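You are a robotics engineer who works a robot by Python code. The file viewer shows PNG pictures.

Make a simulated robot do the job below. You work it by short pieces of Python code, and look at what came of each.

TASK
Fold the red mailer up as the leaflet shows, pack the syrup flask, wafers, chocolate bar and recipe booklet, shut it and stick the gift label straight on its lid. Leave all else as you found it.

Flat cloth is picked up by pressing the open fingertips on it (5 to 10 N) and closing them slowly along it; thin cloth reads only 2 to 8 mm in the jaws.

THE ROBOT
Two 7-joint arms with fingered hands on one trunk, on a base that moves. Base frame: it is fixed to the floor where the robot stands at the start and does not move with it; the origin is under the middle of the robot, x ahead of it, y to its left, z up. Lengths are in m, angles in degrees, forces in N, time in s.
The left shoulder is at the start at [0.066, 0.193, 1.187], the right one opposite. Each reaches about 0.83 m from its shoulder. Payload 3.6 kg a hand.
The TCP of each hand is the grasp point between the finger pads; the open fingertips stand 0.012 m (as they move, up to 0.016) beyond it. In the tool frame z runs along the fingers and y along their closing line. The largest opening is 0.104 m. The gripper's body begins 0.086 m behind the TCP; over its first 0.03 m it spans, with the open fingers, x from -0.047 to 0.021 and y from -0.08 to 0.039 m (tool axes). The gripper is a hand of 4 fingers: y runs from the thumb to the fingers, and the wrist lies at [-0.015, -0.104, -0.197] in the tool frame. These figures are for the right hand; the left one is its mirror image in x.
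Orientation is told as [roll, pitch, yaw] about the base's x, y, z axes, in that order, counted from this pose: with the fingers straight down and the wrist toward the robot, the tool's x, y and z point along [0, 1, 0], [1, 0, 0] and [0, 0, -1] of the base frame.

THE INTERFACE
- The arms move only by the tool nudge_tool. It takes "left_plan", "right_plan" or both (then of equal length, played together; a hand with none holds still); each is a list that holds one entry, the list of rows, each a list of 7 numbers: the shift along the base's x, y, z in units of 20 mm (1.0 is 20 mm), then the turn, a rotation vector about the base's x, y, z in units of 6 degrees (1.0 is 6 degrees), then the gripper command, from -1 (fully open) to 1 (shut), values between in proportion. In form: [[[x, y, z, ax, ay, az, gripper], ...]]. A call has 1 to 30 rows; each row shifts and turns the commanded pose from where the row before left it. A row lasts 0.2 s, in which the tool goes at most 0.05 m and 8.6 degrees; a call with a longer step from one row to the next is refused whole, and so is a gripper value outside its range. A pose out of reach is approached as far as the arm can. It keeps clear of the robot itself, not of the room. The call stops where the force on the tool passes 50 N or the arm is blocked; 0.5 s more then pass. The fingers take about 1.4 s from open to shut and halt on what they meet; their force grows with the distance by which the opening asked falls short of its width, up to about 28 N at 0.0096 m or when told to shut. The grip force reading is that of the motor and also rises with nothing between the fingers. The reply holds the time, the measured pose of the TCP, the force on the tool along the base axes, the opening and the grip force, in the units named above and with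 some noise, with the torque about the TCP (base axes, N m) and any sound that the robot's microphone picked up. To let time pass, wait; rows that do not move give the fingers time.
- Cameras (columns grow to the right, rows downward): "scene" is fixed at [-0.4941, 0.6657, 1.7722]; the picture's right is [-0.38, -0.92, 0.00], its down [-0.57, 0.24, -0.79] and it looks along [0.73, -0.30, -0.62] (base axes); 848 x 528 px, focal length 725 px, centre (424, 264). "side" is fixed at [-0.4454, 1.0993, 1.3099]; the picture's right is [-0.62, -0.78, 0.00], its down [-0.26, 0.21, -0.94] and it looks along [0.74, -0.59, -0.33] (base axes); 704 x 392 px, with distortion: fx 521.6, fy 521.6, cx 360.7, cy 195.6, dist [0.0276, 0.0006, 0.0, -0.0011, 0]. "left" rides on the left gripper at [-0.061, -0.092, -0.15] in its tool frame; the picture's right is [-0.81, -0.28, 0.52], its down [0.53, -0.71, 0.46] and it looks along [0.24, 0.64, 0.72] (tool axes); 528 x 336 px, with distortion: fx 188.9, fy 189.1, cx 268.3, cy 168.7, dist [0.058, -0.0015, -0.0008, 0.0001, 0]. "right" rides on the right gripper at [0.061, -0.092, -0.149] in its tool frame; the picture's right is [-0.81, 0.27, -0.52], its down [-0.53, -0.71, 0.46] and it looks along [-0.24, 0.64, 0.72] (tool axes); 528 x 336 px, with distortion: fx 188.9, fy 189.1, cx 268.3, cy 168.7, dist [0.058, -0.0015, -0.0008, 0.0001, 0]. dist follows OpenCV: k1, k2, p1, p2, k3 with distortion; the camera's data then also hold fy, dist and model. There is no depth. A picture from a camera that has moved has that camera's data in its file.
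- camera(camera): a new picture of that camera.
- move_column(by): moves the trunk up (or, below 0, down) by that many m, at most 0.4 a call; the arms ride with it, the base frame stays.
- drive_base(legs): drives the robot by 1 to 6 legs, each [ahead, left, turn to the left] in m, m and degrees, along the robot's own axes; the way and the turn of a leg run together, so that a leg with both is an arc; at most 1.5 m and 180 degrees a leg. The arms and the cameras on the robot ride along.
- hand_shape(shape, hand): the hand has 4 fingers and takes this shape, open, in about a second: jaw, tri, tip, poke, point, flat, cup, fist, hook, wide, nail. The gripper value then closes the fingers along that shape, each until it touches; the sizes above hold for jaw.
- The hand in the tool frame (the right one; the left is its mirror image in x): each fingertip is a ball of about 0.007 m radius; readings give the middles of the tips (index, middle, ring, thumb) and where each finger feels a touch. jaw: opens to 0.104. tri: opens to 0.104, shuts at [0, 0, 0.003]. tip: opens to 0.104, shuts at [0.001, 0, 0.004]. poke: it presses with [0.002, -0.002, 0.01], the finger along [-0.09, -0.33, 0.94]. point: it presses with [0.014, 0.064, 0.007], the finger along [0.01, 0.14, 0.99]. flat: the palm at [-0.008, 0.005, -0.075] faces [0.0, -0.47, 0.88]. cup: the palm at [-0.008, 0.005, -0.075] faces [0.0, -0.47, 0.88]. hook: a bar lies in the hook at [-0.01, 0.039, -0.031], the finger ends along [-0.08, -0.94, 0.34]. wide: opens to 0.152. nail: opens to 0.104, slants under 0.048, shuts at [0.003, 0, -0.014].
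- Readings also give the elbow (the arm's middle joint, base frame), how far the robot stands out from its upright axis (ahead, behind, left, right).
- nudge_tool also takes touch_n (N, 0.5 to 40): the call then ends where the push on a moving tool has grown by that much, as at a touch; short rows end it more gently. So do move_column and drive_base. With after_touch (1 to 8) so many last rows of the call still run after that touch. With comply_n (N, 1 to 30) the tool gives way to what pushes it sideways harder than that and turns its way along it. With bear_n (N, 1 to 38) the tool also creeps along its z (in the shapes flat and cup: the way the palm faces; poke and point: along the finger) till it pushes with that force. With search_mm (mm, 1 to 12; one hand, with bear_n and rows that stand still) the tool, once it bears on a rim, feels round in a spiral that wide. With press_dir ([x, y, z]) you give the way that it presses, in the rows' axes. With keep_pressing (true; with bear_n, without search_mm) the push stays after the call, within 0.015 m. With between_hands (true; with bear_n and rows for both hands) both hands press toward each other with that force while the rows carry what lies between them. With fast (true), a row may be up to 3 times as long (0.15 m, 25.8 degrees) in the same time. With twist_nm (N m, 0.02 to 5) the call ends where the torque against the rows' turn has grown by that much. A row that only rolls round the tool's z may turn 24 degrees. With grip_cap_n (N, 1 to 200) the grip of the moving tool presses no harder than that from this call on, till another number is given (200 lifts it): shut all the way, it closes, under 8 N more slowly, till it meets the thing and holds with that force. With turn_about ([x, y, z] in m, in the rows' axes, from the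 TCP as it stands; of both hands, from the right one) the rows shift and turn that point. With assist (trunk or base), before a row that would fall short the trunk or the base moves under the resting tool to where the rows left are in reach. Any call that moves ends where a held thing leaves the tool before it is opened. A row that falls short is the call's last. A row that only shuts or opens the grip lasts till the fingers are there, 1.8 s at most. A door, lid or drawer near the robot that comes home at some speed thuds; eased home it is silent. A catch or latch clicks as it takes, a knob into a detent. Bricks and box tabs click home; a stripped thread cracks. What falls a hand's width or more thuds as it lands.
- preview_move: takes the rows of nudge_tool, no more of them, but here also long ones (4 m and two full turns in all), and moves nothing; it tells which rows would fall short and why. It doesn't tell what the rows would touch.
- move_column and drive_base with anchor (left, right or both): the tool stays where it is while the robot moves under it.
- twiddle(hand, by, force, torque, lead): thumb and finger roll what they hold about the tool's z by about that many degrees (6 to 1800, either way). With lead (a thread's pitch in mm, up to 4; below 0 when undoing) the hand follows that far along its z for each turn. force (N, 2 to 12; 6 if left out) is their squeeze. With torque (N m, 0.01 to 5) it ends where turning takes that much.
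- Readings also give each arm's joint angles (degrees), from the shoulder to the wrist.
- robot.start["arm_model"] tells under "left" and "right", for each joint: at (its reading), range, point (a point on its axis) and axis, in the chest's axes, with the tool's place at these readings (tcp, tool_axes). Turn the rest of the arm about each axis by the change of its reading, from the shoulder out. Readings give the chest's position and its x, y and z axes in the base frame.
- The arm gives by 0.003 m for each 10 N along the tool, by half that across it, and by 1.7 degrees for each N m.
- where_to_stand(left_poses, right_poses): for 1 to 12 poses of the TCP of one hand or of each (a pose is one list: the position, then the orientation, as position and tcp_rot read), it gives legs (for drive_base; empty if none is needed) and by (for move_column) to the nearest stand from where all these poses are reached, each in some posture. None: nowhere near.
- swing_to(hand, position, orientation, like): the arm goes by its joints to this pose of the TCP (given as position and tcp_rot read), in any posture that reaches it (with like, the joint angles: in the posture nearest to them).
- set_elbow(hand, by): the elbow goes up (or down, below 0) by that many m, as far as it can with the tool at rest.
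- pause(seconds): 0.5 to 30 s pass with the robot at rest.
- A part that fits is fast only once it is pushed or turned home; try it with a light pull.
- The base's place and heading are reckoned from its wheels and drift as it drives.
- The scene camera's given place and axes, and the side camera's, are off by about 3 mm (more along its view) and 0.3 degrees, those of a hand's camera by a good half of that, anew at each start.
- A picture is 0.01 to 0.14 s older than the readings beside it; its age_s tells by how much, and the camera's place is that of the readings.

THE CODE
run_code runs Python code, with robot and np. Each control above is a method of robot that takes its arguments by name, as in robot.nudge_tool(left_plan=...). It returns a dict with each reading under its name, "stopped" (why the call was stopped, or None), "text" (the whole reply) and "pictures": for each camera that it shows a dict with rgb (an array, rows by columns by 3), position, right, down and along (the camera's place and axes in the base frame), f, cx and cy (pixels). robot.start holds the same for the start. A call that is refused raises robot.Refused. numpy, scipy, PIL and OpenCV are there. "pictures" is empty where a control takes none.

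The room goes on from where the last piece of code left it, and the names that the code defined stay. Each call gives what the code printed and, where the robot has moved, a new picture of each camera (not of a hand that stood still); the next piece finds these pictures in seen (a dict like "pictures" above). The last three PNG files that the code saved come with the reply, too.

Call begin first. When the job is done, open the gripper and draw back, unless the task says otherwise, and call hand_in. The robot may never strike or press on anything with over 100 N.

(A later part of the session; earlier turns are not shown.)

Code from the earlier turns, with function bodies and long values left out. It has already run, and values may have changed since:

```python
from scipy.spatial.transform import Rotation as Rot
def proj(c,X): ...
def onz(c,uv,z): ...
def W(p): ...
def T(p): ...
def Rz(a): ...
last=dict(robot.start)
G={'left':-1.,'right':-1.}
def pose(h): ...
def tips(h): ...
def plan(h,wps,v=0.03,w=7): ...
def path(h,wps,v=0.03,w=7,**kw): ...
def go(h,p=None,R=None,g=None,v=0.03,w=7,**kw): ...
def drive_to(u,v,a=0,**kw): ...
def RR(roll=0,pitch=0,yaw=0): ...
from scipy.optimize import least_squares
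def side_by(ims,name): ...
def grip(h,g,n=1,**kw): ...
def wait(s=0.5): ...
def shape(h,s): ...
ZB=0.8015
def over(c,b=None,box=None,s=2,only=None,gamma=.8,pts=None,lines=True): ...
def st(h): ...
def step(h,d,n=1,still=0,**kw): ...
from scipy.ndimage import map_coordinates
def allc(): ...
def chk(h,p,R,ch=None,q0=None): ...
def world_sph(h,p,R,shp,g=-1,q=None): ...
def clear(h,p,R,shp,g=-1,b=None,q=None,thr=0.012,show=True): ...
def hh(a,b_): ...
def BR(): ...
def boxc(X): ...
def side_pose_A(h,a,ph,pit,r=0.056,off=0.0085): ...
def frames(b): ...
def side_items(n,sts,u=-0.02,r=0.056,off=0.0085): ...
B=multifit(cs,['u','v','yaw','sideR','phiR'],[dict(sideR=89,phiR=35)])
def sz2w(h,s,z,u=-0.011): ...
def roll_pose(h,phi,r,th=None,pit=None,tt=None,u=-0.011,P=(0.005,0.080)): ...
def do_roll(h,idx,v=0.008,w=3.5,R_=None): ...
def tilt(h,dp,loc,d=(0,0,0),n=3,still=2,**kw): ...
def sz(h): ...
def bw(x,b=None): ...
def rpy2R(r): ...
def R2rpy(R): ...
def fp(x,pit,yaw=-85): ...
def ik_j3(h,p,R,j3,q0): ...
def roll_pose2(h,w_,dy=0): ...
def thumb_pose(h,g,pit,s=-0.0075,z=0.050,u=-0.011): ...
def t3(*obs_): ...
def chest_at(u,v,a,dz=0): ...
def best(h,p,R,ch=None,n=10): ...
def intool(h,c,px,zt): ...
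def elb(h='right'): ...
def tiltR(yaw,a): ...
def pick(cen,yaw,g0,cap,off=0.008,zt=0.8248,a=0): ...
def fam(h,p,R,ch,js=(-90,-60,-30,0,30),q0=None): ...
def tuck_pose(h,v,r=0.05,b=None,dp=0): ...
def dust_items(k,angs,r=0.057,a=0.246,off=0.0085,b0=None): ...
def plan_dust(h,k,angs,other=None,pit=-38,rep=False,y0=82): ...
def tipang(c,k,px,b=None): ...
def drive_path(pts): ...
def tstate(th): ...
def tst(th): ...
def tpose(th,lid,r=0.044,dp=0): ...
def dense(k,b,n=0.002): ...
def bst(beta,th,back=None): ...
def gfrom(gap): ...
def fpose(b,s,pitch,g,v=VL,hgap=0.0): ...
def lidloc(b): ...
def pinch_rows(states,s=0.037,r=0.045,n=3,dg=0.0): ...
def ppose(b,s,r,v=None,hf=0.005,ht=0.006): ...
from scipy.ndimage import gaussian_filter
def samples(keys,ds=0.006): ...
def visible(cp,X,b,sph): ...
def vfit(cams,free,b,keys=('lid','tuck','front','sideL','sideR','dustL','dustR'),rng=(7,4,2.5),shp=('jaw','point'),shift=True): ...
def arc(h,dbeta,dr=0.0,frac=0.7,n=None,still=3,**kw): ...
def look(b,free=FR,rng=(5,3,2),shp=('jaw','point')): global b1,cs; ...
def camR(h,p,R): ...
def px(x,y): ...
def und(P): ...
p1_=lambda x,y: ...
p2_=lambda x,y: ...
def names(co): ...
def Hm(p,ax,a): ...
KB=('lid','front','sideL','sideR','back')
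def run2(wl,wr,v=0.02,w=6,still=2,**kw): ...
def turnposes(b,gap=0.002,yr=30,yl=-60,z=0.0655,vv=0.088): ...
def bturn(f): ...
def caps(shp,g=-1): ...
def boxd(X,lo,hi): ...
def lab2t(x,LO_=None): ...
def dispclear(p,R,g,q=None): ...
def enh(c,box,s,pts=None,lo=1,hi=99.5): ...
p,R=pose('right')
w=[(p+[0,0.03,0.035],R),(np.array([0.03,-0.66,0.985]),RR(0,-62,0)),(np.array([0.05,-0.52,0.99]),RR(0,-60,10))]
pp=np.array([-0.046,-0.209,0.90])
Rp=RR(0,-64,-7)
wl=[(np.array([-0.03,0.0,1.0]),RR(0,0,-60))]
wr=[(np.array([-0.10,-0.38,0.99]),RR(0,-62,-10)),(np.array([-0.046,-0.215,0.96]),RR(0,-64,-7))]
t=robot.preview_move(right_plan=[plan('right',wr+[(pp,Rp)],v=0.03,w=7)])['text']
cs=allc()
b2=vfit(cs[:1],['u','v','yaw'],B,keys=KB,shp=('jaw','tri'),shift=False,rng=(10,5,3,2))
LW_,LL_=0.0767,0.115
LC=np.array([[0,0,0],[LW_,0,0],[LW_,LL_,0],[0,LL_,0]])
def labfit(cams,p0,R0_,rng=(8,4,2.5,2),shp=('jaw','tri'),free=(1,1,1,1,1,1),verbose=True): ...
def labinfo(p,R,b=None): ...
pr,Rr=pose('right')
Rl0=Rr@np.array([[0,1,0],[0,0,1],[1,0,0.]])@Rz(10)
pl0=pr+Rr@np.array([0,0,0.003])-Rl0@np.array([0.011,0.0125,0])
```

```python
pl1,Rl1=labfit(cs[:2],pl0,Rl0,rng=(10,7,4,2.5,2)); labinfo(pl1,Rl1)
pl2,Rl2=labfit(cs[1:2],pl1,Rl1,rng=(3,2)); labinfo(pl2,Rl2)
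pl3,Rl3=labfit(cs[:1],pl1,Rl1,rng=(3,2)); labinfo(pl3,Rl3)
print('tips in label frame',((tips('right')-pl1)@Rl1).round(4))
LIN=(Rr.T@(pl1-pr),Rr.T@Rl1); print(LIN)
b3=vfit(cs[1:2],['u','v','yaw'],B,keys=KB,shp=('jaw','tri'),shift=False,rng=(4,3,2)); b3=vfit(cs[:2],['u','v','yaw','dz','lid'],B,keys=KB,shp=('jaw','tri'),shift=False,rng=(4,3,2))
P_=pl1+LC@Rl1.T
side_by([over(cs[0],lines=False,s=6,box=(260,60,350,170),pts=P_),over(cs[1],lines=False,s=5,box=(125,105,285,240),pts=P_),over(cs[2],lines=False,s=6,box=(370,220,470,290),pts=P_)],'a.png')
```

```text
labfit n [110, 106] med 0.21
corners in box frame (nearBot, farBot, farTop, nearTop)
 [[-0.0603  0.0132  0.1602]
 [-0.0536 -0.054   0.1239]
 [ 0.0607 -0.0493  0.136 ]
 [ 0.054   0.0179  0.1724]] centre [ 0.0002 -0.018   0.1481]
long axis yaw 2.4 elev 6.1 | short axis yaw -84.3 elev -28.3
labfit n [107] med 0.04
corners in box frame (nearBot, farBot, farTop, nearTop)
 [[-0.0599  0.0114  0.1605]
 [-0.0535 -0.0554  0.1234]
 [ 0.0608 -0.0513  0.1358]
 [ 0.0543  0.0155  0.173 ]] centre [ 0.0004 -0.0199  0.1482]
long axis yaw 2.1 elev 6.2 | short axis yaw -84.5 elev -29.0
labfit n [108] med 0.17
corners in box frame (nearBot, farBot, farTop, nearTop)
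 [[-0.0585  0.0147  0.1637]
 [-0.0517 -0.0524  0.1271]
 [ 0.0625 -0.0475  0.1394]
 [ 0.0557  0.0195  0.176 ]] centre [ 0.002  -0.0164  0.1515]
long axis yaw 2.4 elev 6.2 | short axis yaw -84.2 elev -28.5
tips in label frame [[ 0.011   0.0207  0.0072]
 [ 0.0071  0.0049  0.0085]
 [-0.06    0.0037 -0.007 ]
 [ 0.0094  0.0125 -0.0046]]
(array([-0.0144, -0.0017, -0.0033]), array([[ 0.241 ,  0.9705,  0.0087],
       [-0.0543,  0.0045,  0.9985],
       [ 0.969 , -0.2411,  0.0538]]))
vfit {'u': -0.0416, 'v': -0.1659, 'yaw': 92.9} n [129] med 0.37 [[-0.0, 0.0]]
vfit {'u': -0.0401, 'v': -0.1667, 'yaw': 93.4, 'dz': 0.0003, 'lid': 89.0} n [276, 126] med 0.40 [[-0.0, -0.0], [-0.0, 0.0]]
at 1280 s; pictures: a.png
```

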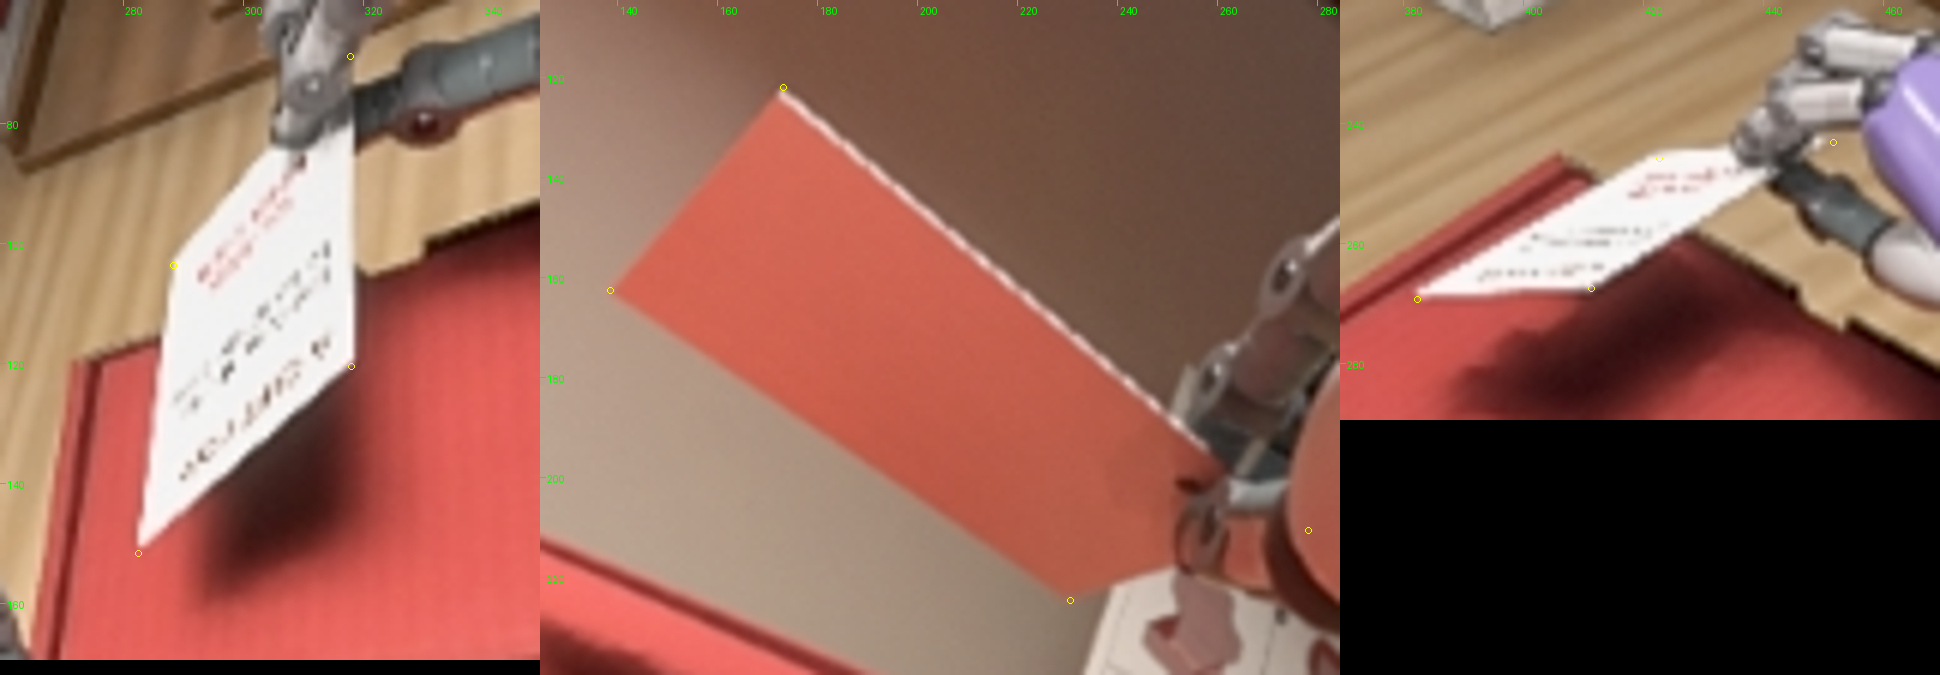

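```python
B.update(u=-0.0404,v=-0.1668,yaw=93.2,lid=90.0,back=90.5,dz=0)
VC,UC=-0.0192,0.001
def lidz(u): return 0.0778+0.0015+(0.0755-u)*np.sin(np.radians(180-B['back']-B['lid']))
def labpose(alpha,h=0.0):
    a=np.radians(alpha); sl=-np.radians(180-B['back']-B['lid'])
    y=np.array([np.cos(sl),0,np.sin(sl)]); n=np.array([-np.sin(sl),0,np.cos(sl)]); x=np.cos(a)*np.array([0,-1.,0])-np.sin(a)*n; Rl=Rz(B['yaw'])@np.c_[x,y,np.cross(x,y)]
    e=bw([UC,VC-LW_/2,lidz(UC)+0.0005+h]); return e-Rl@np.array([LW_,LL_/2,0]),Rl
def handfor(pl,Rl): Rh=Rl@LIN[1].T; return pl-Rh@LIN[0],Rh
for al in [32,29,26,24]:
    p,R=handfor(*labpose(al)); print(al,p.round(4),R2rpy(R).round(1)); clear('right',p,R,'tri',1,thr=0.02); chk('right',p,R,q0=np.array(last['right_joint angles']))
def pinpose(alpha,d=0.007,yc=0.06,g=-0.05,h=0.0):
    pl,Rl=labpose(alpha); c=pl+Rl@np.array([LW_-d,yc,0.0005+0.0065])+[0,0,h]; R=Rz(B['yaw']-180)@RR(0,0,0); return c-R@np.array([0,0,0.003]),R
pL,RL=pinpose(12); print(pL,R2rpy(RL)); best('left',pL,RL); chk('left',pL,RL,q0=np.array(last['left_joint angles']))
p,R=handfor(*labpose(29)); print(hh(world_sph('left',pL,RL,'tip',-0.05),world_sph('right',p,R,'tri',0.8)))
```

```text
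32 [-0.0388 -0.2104  0.9192] [-13.4 -61.1   2.8]
     lid:19@(0,-37,-58)
right [-0.0388 -0.2104  0.9192] [-13. -61.   3.] err 0.000 [ 50.  18. -50.  95. -66. -46.  82.] marg 40 elb [-0.5  -0.36  0.91]
29 [-0.0408 -0.2105  0.916 ] [-13.3 -64.1   2.8]
     lid:12@(0,-37,-58)
right [-0.0408 -0.2105  0.916 ] [-13. -64.   3.] err 0.000 [ 50.  18. -51.  93. -73. -48.  89.] marg 41 elb [-0.5  -0.36  0.91]
26 [-0.0426 -0.2106  0.9128] [-13.3 -67.1   2.7]
     lid:6@(0,-37,-58) sideL:12@(-13,-40,-120) rimL:12@(-13,-40,-120) inL:14@(-13,-40,-120) efL:17@(-13,-40,-120) dustL:18@(-13,-40,-120)
right [-0.0426 -0.2106  0.9128] [-13. -67.   3.] err 0.000 [ 49.  17. -51.  90. -80. -48.  96.] marg 40 elb [-0.5  -0.36  0.91]
24 [-0.0437 -0.2106  0.9106] [-13.2 -69.1   2.6]
     lid:1@(0,-37,-58) sideL:6@(-13,-40,-120) rimL:6@(-13,-40,-120) inL:9@(-13,-40,-120) efL:11@(-13,-40,-120) dustL:13@(-13,-40,-120)
right [-0.0437 -0.2106  0.9106] [-13. -69.   3.] err 0.000 [ 49.  17. -52.  88. -85. -48. 100.] marg 39 elb [-0.5  -0.36  0.91]
[ 0.0115 -0.1605  0.892 ] [  0.    0.  -86.8]
     l [105.  -1. -62.  13.  95. -70. -73.] marg 10 elb [-0.25  0.03  1.13]
     l [106.  -0. -78.  13. -68.  68. 107.] marg 10 elb [-0.25  0.03  1.13]
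     l [108. -12.  93.  12. -55. -74. -85.] marg 9 elb [-0.26  0.02  1.13]
left [ 0.0115 -0.1605  0.892 ] [  0.   0. -87.] err 0.009 [105.  -1. -62.  13.  95. -70. -73.] marg 10 elb [-0.25  0.03  1.13]
(np.float64(0.028), array([-0.0016,  0.0426, -0.0379]), array([0.009 , 0.0122, 0.004 ]))
at 1280 s; pictures: none, as the robot has not moved
```

```python
r=step('right',[-0.03,0,0.005],n=4)
r=drive_to(-0.595,-0.07,-10); st('right')
shape('left','tip'); grip('left',-0.05,1,grip_cap_n=22)
pL,RL=pinpose(12)
r=go('left',pL+[0.0,0.10,0.075],RL,v=0.02,w=6)
p,R=handfor(*labpose(29,h=0.02))
r=go('right',p,R,v=0.008,w=3); wait(0.8); st('right'); print(p)
cs=allc(); b2=vfit(cs[:2],['u','v','yaw'],B,keys=KB,shp=('tip','tri'),shift=False,rng=(8,5,3,2))
pr,Rr=pose('right'); pl1,Rl1=labfit(cs[:2],pr+Rr@LIN[0],Rr@LIN[1],rng=(5,3,2),shp=('tip','tri')); labinfo(pl1,Rl1,b2); P_=pl1+LC@Rl1.T
side_by([over(cs[0],b2,s=1.8,only=['lid','front','sideL','sideR'],pts=P_),over(cs[1],b2,s=1.8,only=['lid','front','sideL','sideR'],pts=P_)],'a.png')
```

```text
R [-0.0758 -0.2152  0.9661] [  0.4 -64.2  -7.4] F [-0.4  0.1  0.2] w 0.0002 gf 4.7 t [[0.0081, 0.0006, 0.0043], [-0.008, 0.0006, 0.0031], None, [0.0, -0.0004, 0.0029]] j [ 38  14 -36 109 -64 -38  73]
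(array([-0.5965, -0.0712]), np.float64(-10.053360260468185))
R [-0.0218 -0.2198  0.9646] [  0.4 -64.2  -7.4] F [-0.4  0.3 -0.5] w 0.0002 gf 3.6 t [[0.0082, 0.0, 0.0035], [-0.0081, 0.0003, 0.003], None, [-0.0002, 0.0005, 0.0029]] j [ 38  14 -36 109 -64 -38  73]
tip [[-0.0011, 0.0546, 0.0034], [0.0088, -0.0039, -0.0472], [0.0249, -0.0082, -0.0548], [-0.0001, -0.0595, 0.0017]] 0.0978
L [ 0.0226 -0.0049  1.0005] [  0.3   0.1 -60.2] F [-0.  -0.  -0.1] w 0.0528 gf 0.0 t  j [106  47 -71  85  91 -65 -16]
L [ 0.0118 -0.0594  0.9671] [  0.3   0.1 -86.7] F [ 0.2 -0.2  0.6] w 0.0529 gf 0.0 t  j [103  35 -68  71 100 -72 -46]
R [-0.0414 -0.2103  0.9358] [-13.7 -64.1   3. ] F [-0.4  0.1  0.1] w 0.0002 gf 4.7 t [[0.0068, -0.0001, 0.0045], [-0.0079, 0.0006, 0.0032], None, [0.0003, 0.0005, 0.0028]] j [ 34  13 -38 107 -75 -39  76]
R [-0.0413 -0.2105  0.9358] [-13.7 -64.2   3. ] F [-0.   0.   0.3] w 0.0002 gf 3.8 t [[0.0083, 0.0004, 0.0036], [-0.0084, 0.0004, 0.0037], None, [0.0006, -0.0001, 0.0027]] j [ 34  13 -38 107 -75 -39  75]
[-0.0408 -0.2105  0.936 ]
vfit {'u': -0.0418, 'v': -0.1682, 'yaw': 93.4} n [209, 155] med 0.65 [[-0.0, -0.0], [-0.0, -0.0]]
labfit n [108, 107] med 0.21
corners in box frame (nearBot, farBot, farTop, nearTop)
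 [[-0.056   0.0082  0.1369]
 [-0.0583 -0.0588  0.0997]
 [ 0.0566 -0.0632  0.1004]
 [ 0.0589  0.0038  0.1377]] centre [ 0.0003 -0.0275  0.1187]
long axis yaw -2.2 elev 0.4 | short axis yaw -92.0 elev -29.1
at 1290 s; pictures: scene, right, left, side, a.png
```

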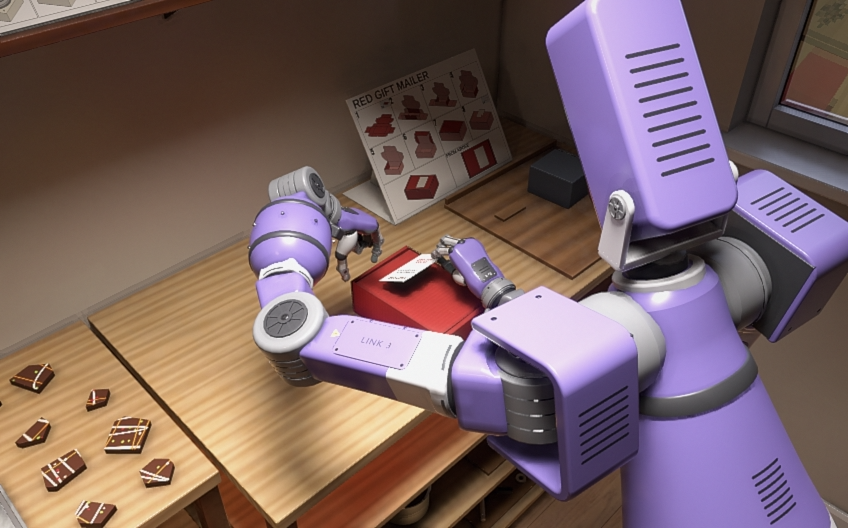

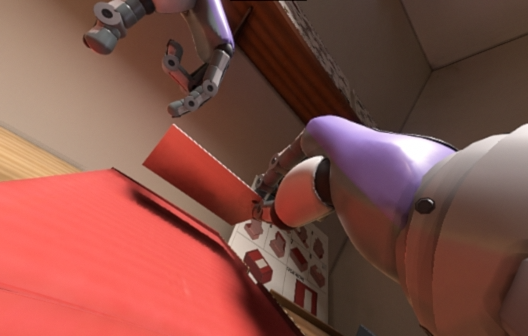

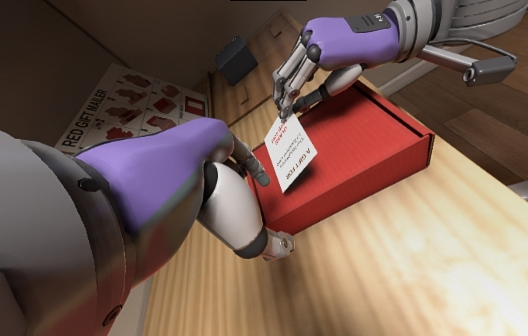

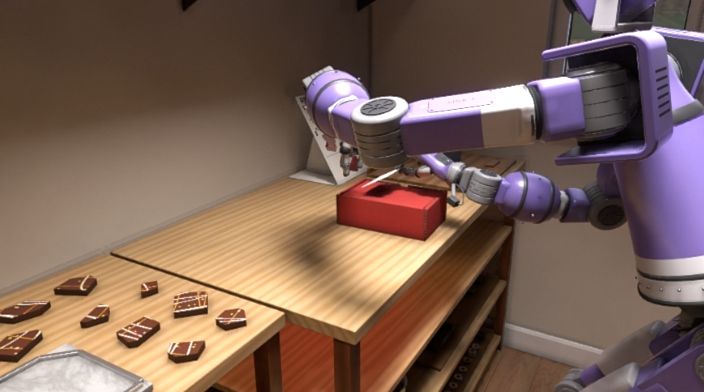

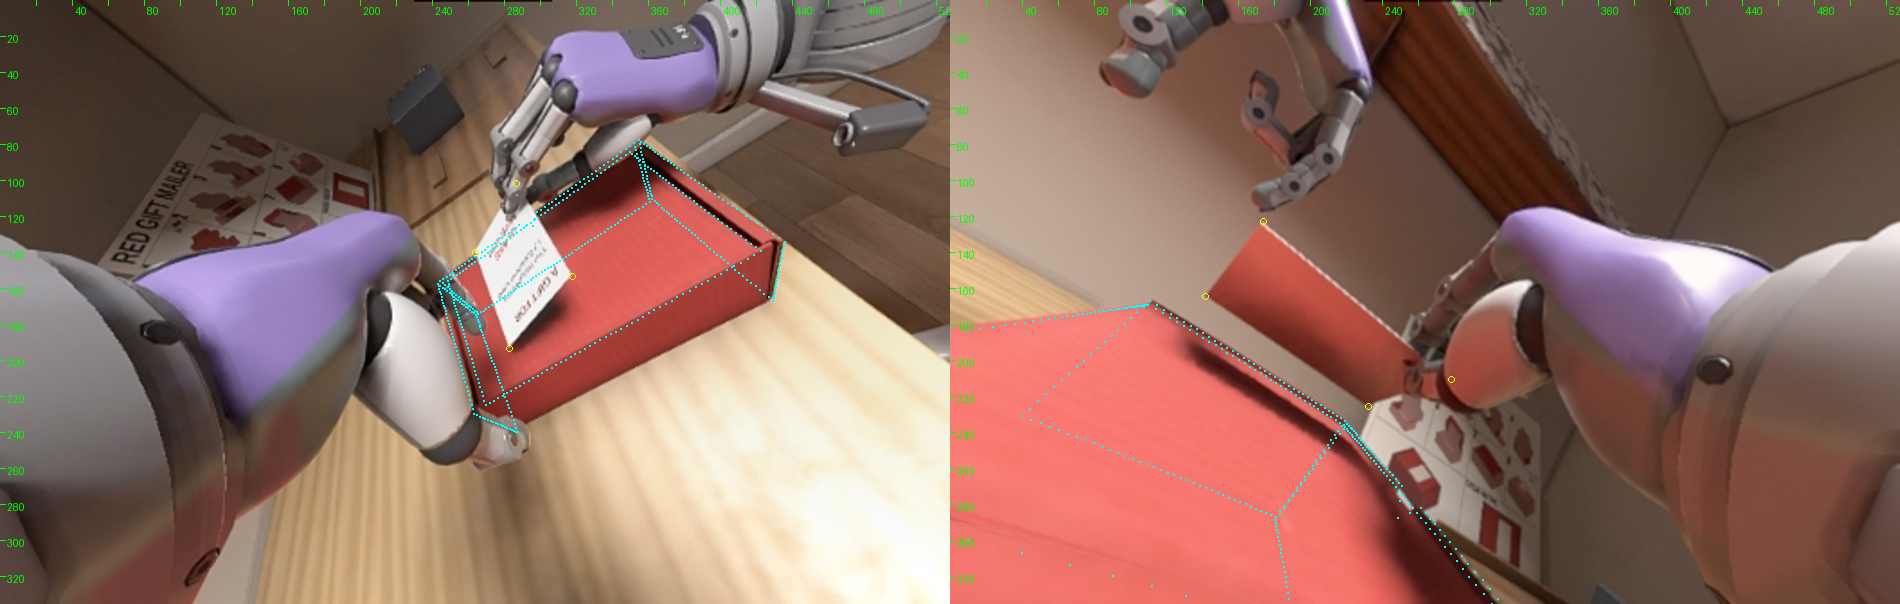

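```python
r=grip('right',1,2,grip_cap_n=10)
b2=vfit(cs[:1],['u','v','yaw'],b2,keys=KB,shp=('tip','tri'),shift=False,rng=(4,3,2))
B.update(u=b2['u'],v=b2['v'],yaw=b2['yaw'])
def meas(show=True,rng=(5,3,2),init=None):
    global cs,LIN,pl1,Rl1
    cs=allc(); pr,Rr=pose('right'); i0=init or (pr+Rr@LIN[0],Rr@LIN[1])
    pl1,Rl1=labfit(cs[:2],*i0,rng=rng,shp=('tip','tri')); labinfo(pl1,Rl1); LIN=(Rr.T@(pl1-pr),Rr.T@Rl1); P_=pl1+LC@Rl1.T
    if show: side_by([over(cs[0],B,s=4,box=(220,60,450,250),only=['lid'],pts=P_),over(cs[1],B,s=4,box=(80,90,320,280),only=['lid'],pts=P_)],'a.png')
meas(False)
p,R=handfor(*labpose(29,h=0.005)); r=go('right',p,R,v=0.004,w=1.5); wait(0.5)
e=p-pose('right')[0]; print(e)
meas(); b3=vfit(cs[:1],['u','v','yaw'],B,keys=KB,shp=('tip','tri'),shift=False,rng=(4,3,2))
```

```text
R [-0.0413 -0.2106  0.9358] [-13.7 -64.2   3. ] F [ 0.2 -0.1  0.4] w 0.0002 gf 6.7 t [[0.008, 0.0002, 0.0037], [-0.0081, 0.0001, 0.0041], None, [0.0004, 0.0001, 0.0038]] j [ 34  13 -38 107 -75 -39  75]
vfit {'u': -0.042, 'v': -0.1695, 'yaw': 93.0} n [206] med 0.26 [[-0.0, 0.0]]
labfit n [107, 107] med 0.20
corners in box frame (nearBot, farBot, farTop, nearTop)
 [[-0.0553  0.007   0.1368]
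 [-0.0537 -0.0595  0.0985]
 [ 0.0612 -0.0581  0.1007]
 [ 0.0597  0.0084  0.139 ]] centre [ 0.003  -0.0255  0.1188]
long axis yaw 0.7 elev 1.1 | short axis yaw -88.7 elev -29.9
R [-0.041  -0.2118  0.9175] [-14.6 -65.1   3.2] F [ 0.2  0.7 -0.1] w 0.0002 gf 6.9 t [[0.0077, -0.0003, 0.0029], [-0.0084, 0.0001, 0.0041], None, [0.0007, 0.0, 0.0028]] j [ 34  13 -39 104 -83 -39  83]
[-0.0026 -0.0003  0.0023]
labfit n [101, 104] med 0.21
corners in box frame (nearBot, farBot, farTop, nearTop)
 [[-0.0564  0.009   0.1174]
 [-0.0556 -0.0589  0.0818]
 [ 0.0594 -0.0581  0.083 ]
 [ 0.0586  0.0098  0.1187]] centre [ 0.0015 -0.0246  0.1002]
long axis yaw 0.4 elev 0.6 | short axis yaw -89.3 elev -27.7
vfit {'u': -0.042, 'v': -0.1695, 'yaw': 93.0} n [196] med 0.26 [[-0.0, 0.0]]
at 1292 s; pictures: scene, right, side, a.png
```

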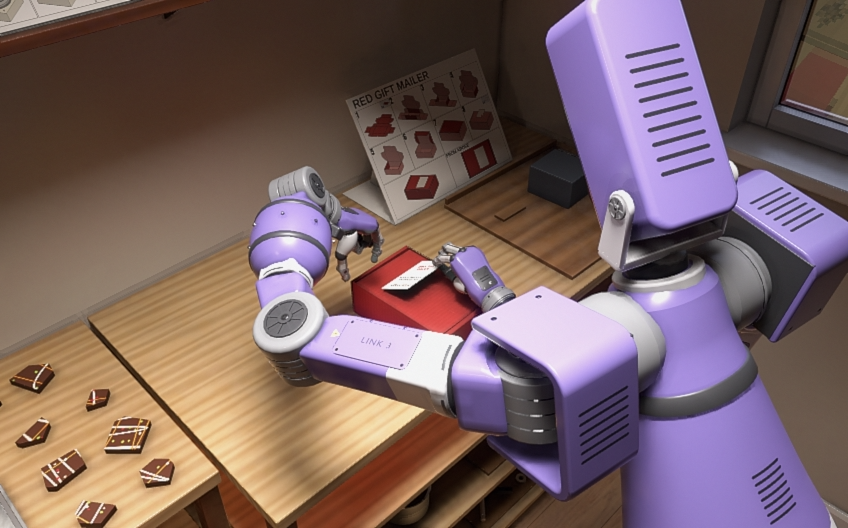

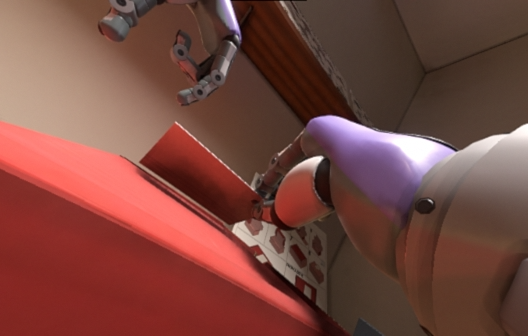

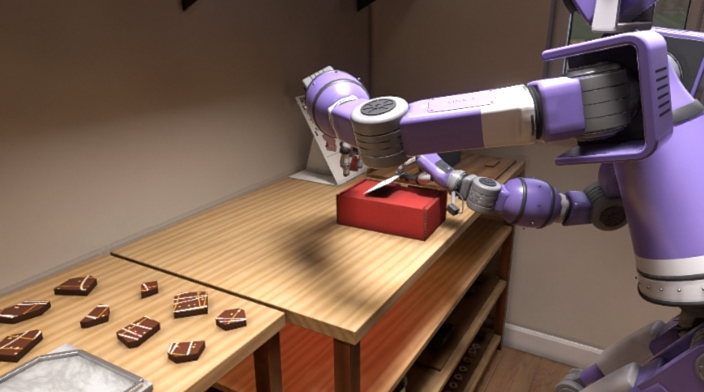

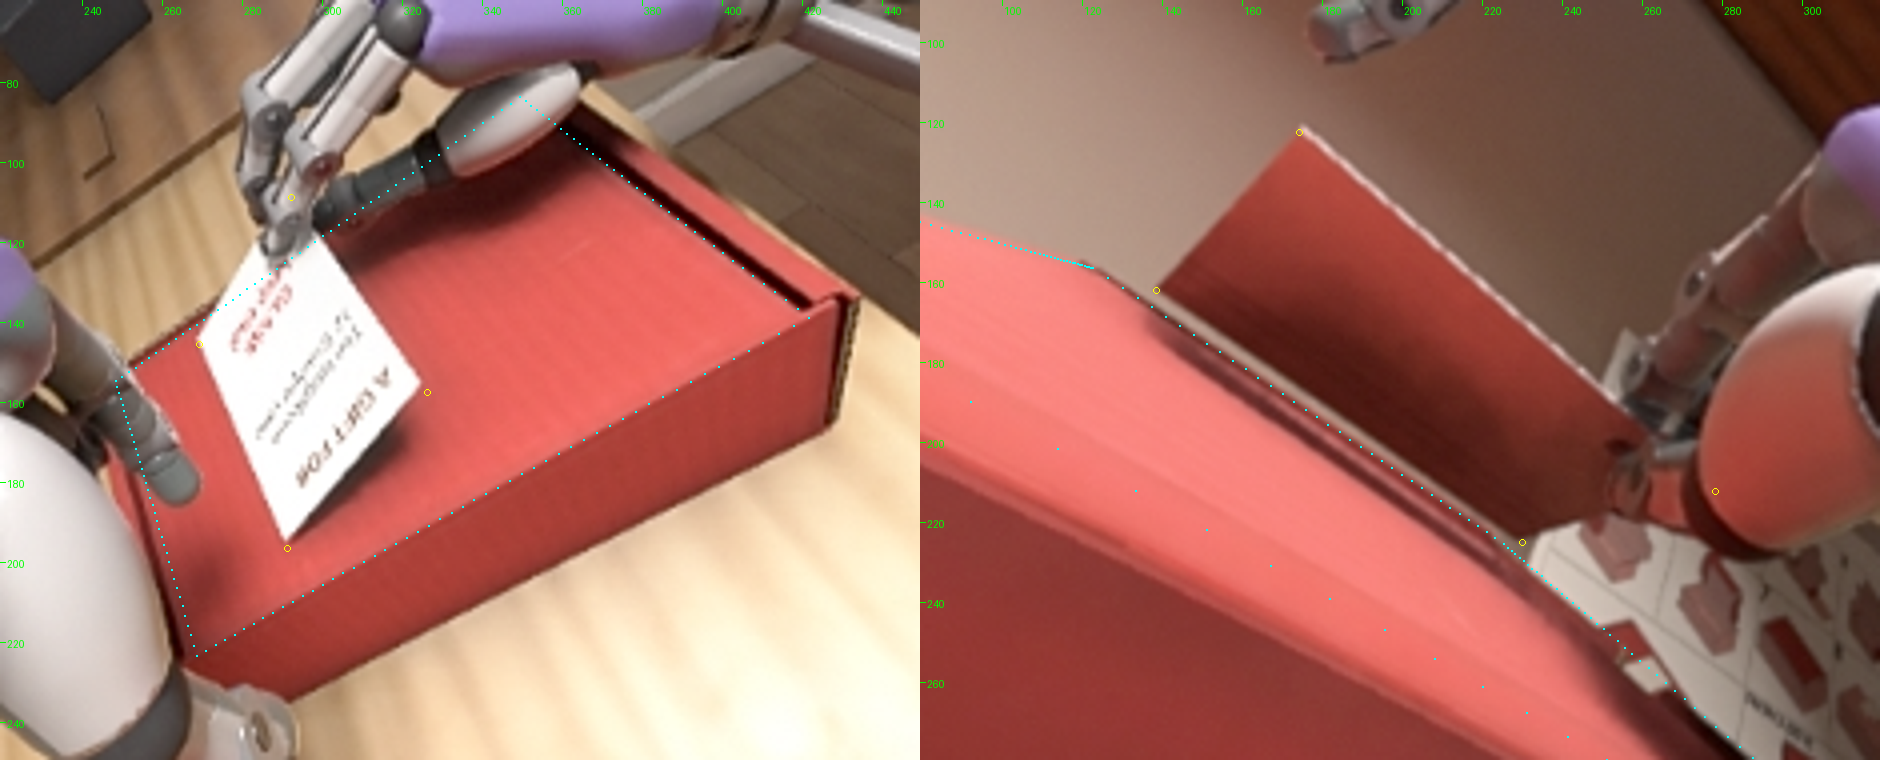

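```python
pr,Rr=pose('right'); PCH=np.array([0,0,0.003]); pin_l=Rl1.T@(pr+Rr@PCH-pl1); print(pin_l)
RH0=Rr.copy(); ax_=Rz(B['yaw'])@np.array([1.,0,0])
def handpivot(alpha,dpitch,h=0.0):
    pl,Rl=labpose(alpha,h); R=Rot.from_rotvec(ax_*np.radians(dpitch)).as_matrix()@RH0; return pl+Rl@pin_l-R@PCH,R
for al,dp in [(27.7,0),(24,1),(20,4),(16,7),(13,10),(12,11)]:
    p,R=handpivot(al,dp); print(al,dp,p.round(4),R2rpy(R).round(1)); clear('right',p,R,'tri',1,thr=0.012)
p,R=handpivot(27.7,0,0.0); r=go('right',p,R,v=0.002,w=1.5); wait(0.5)
meas()
```

```text
[0.0106 0.0131 0.0024]
27.7 0 [-0.0422 -0.2126  0.9143] [-14.5 -65.    3.3]
     lid:10@(0,-37,-58)
24 1 [-0.0441 -0.2126  0.9106] [-14.5 -64.    3.3]
     lid:7@(0,-37,-58)
20 4 [-0.046  -0.2127  0.9065] [-14.5 -61.    3.3]
     lid:6@(0,-37,-58)
16 7 [-0.0475 -0.2127  0.9023] [-14.4 -58.    3.3]
     lid:6@(0,-37,-58)
13 10 [-0.0484 -0.2128  0.8991] [-14.4 -55.    3.3]
     lid:4@(0,-19,-18)
12 11 [-0.0486 -0.2128  0.8981] [-14.4 -54.    3.3]
     lid:3@(0,-7,3)
R [-0.0431 -0.2117  0.9163] [-14.5 -65.    3.3] F [ 0.2 -0.3 -0.1] w 0.0002 gf 7.5 t [[0.0083, -0.0002, 0.0024], [-0.009, -0.0003, 0.0038], None, [-0.0001, -0.0001, 0.0033]] j [ 34  13 -39 104 -83 -39  84]
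labfit n [107, 106] med 0.23
corners in box frame (nearBot, farBot, farTop, nearTop)
 [[-0.057   0.0109  0.1161]
 [-0.0562 -0.0571  0.0806]
 [ 0.0588 -0.0564  0.0818]
 [ 0.058   0.0116  0.1173]] centre [ 0.0009 -0.0228  0.099 ]
long axis yaw 0.4 elev 0.6 | short axis yaw -89.3 elev -27.5
at 1293 s; pictures: scene, side, a.png
```

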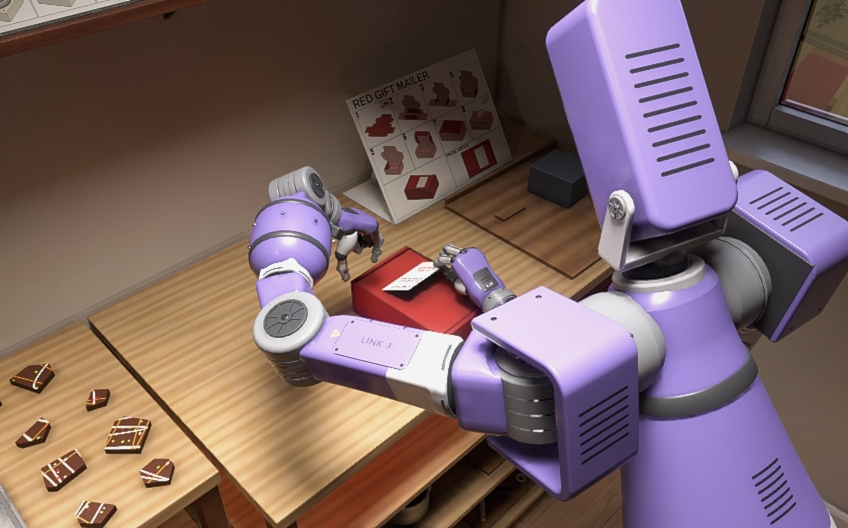

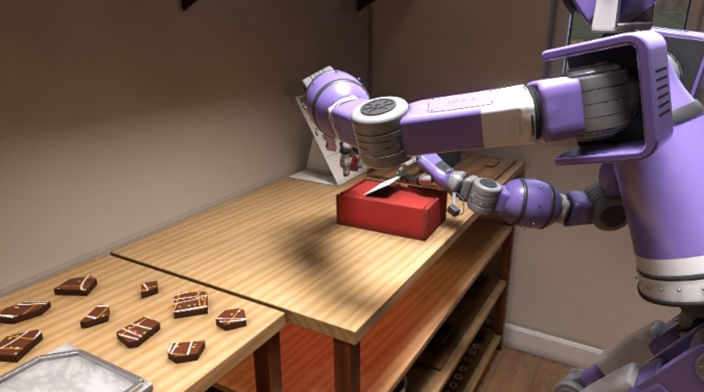

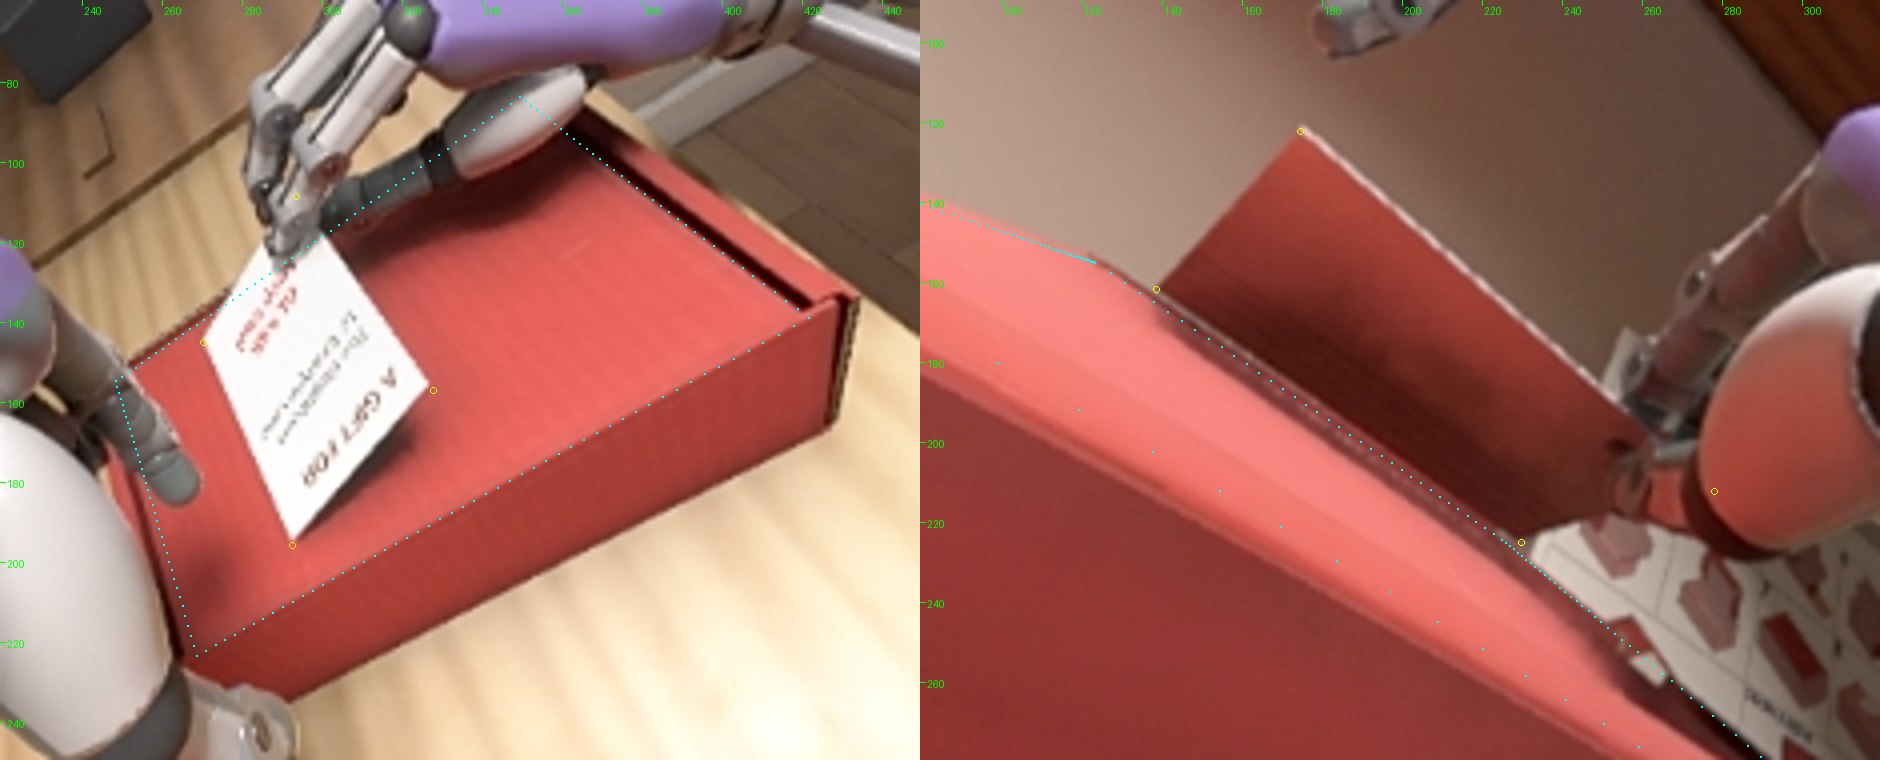

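```python
p,R=handpivot(25,0,-0.002); print(p)
r=go('right',p+[0.0005,0,0],R,v=0.0015,w=1.0); wait(0.5); st('right')
meas(rng=(4,3,2))
```

```text
[-0.0436 -0.2126  0.9096]
R [-0.0435 -0.2132  0.9102] [-14.7 -65.2   3.5] F [-0.1 -0.3 -0.2] w 0.0002 gf 6.9 t [[0.0081, 0.0003, 0.0029], [-0.0085, 0.0003, 0.0048], None, [0.0003, -0.0011, 0.0031]] j [ 33  14 -39 102 -85 -39  86]
R [-0.0434 -0.2131  0.9102] [-14.5 -65.2   3.4] F [-0.5 -0.   0.3] w 0.0002 gf 6.8 t [[0.0086, -0.0004, 0.0035], [-0.0081, 0.0002, 0.0038], None, [0.0003, -0.001, 0.0031]] j [ 33  14 -39 102 -85 -39  86]
labfit n [107, 101] med 0.39
corners in box frame (nearBot, farBot, farTop, nearTop)
 [[-0.0582  0.0103  0.1095]
 [-0.0572 -0.0581  0.0747]
 [ 0.0578 -0.0573  0.0764]
 [ 0.0568  0.0111  0.1112]] centre [-0.0002 -0.0235  0.093 ]
long axis yaw 0.4 elev 0.8 | short axis yaw -89.2 elev -27.0
at 1295 s; pictures: scene, right, side, a.png
```

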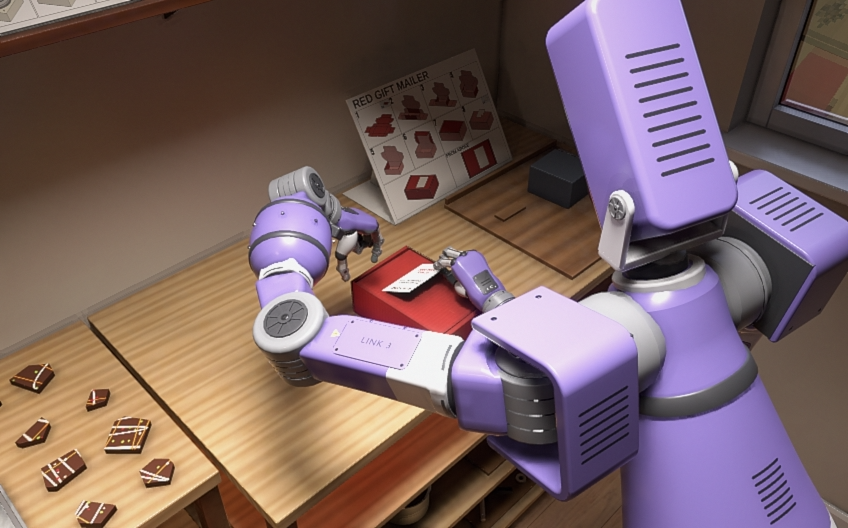

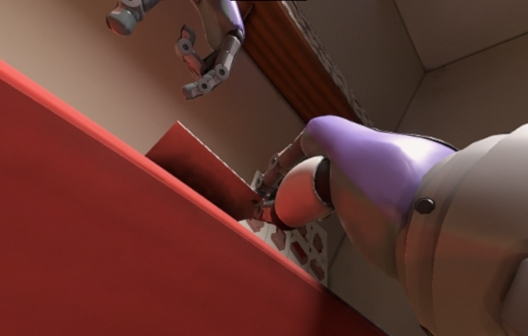

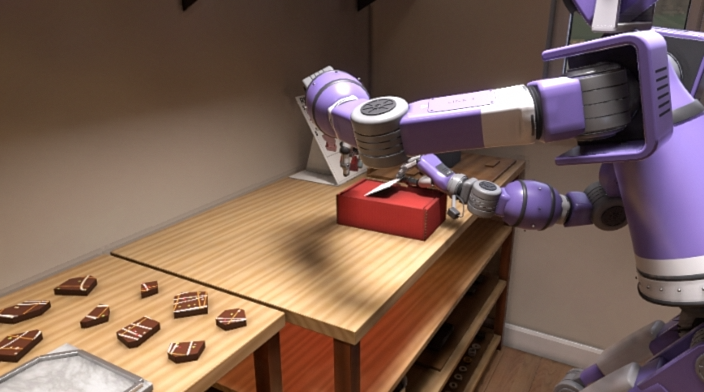

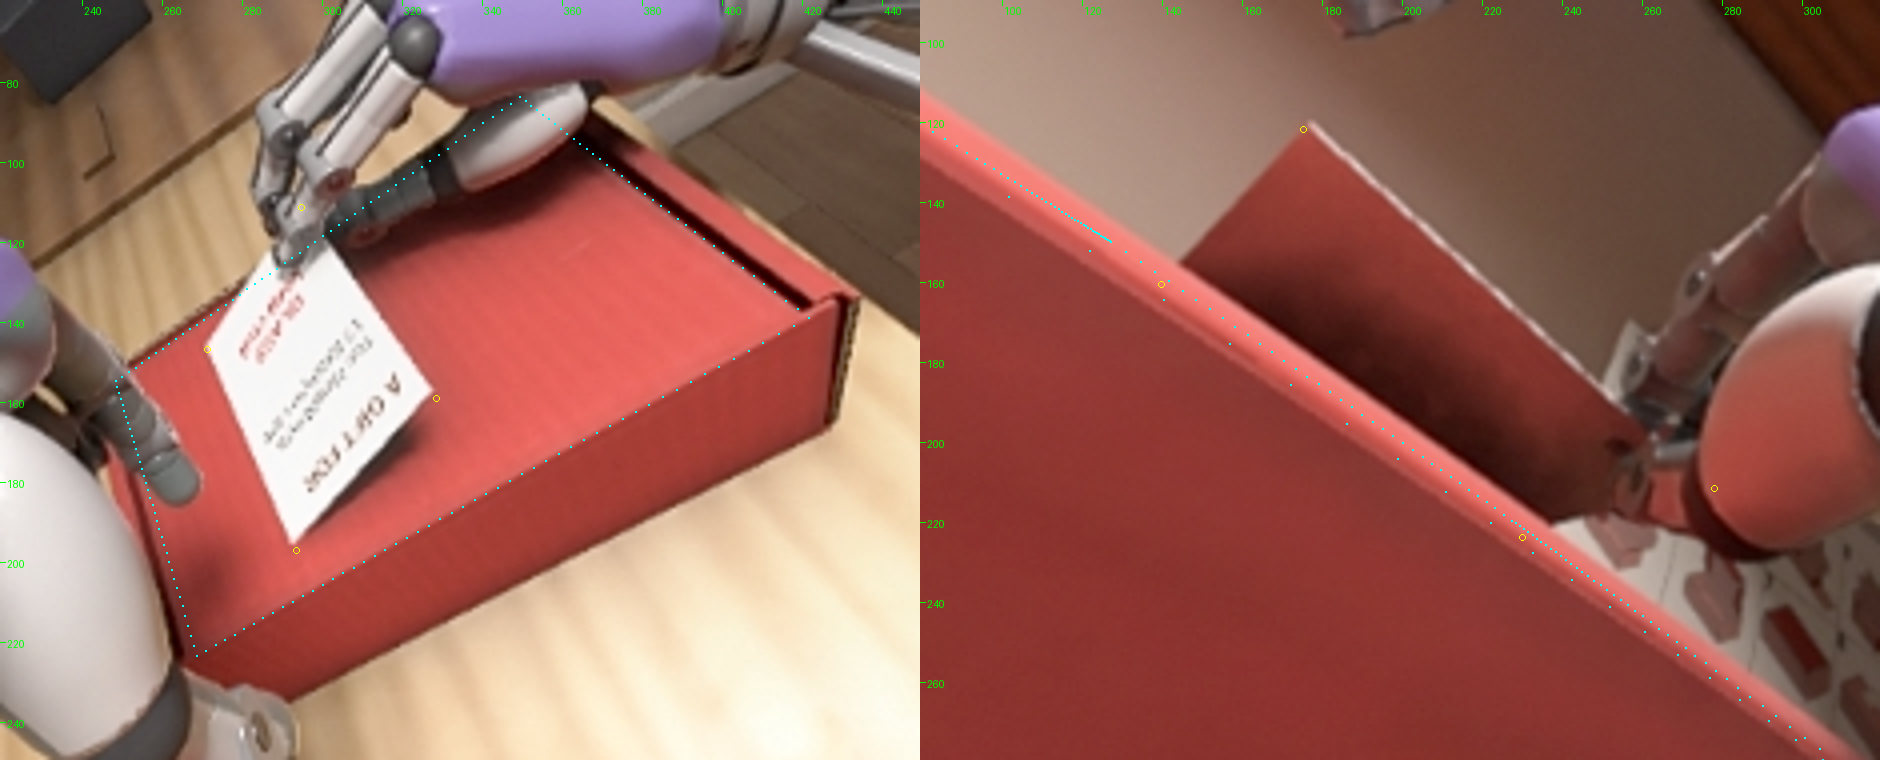

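```python
def onlid(c,q_):
    X=T(onz(c,q_,ZB+0.079))
    for _ in range(2):
        l=Rz(-B['yaw'])@(X-bw([0,0,0])); X=T(onz(c,q_,ZB+lidz(l[0])+0.001))
    return (Rz(-B['yaw'])@(X-bw([0,0,0]))).round(4)
print(onlid(cs[0],(220+206/4-.5,60+345/4-.5)),onlid(cs[0],(220+293/4-.5,60+545/4-.5)))
r=grip('right',1,1,grip_cap_n=4.5)
w=[handpivot(al,dp,-0.002) for al,dp in [(22,3),(19,6),(16.5,8)]]
r=path('right',w,v=0.001,w=1.0); wait(0.5); st('right'); print(w[-1][0],last['right_fingertips'])
meas(rng=(4,3,2),init=labpose(17,-0.001))
```

```text
[-0.0555 -0.0567  0.0792] [ 0.0575 -0.0566  0.0801]
R [-0.0434 -0.2131  0.9101] [-14.5 -65.1   3.4] F [-0.2  0.   0.2] w 0.0002 gf 3.4 t [[0.0087, 0.0008, 0.0036], [-0.0082, -0.001, 0.0027], None, [-0.001, -0.0009, 0.0031]] j [ 33  14 -39 102 -85 -39  86]
R [-0.0479 -0.2138  0.901 ] [-14.2 -57.3   3.1] F [-0.5 -1.1  0.4] w 0.0002 gf 3.5 t [[0.0091, 0.0009, 0.0057], [-0.0076, -0.0006, 0.0054], None, [0.0001, -0.0011, 0.0025]] j [ 33  13 -38 107 -67 -39  68]
R [-0.048  -0.2137  0.9005] [-14.2 -57.3   3.1] F [-0.  -0.3 -0.2] w 0.0002 gf 3.0 t [[0.0085, 0.0016, 0.0055], [-0.0077, -0.0009, 0.0047], None, [0.0002, -0.0016, 0.0019]] j [ 33  13 -38 107 -67 -39  68]
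[-0.0473 -0.2127  0.9009] [[0.0078, 0.0066, 0.0041], [-0.0086, 0.0056, 0.004], [-0.0253, -0.0049, -0.0623], [-0.0004, -0.0074, 0.0028]]
labfit n [110, 64] med 0.20
corners in box frame (nearBot, farBot, farTop, nearTop)
 [[-0.059   0.0156  0.0979]
 [-0.0596 -0.0582  0.0768]
 [ 0.0553 -0.06    0.0798]
 [ 0.0559  0.0137  0.1008]] centre [-0.0019 -0.0222  0.0888]
long axis yaw -0.9 elev 1.5 | short axis yaw -90.5 elev -15.9
at 1299 s; pictures: scene, right, side, a.png
```

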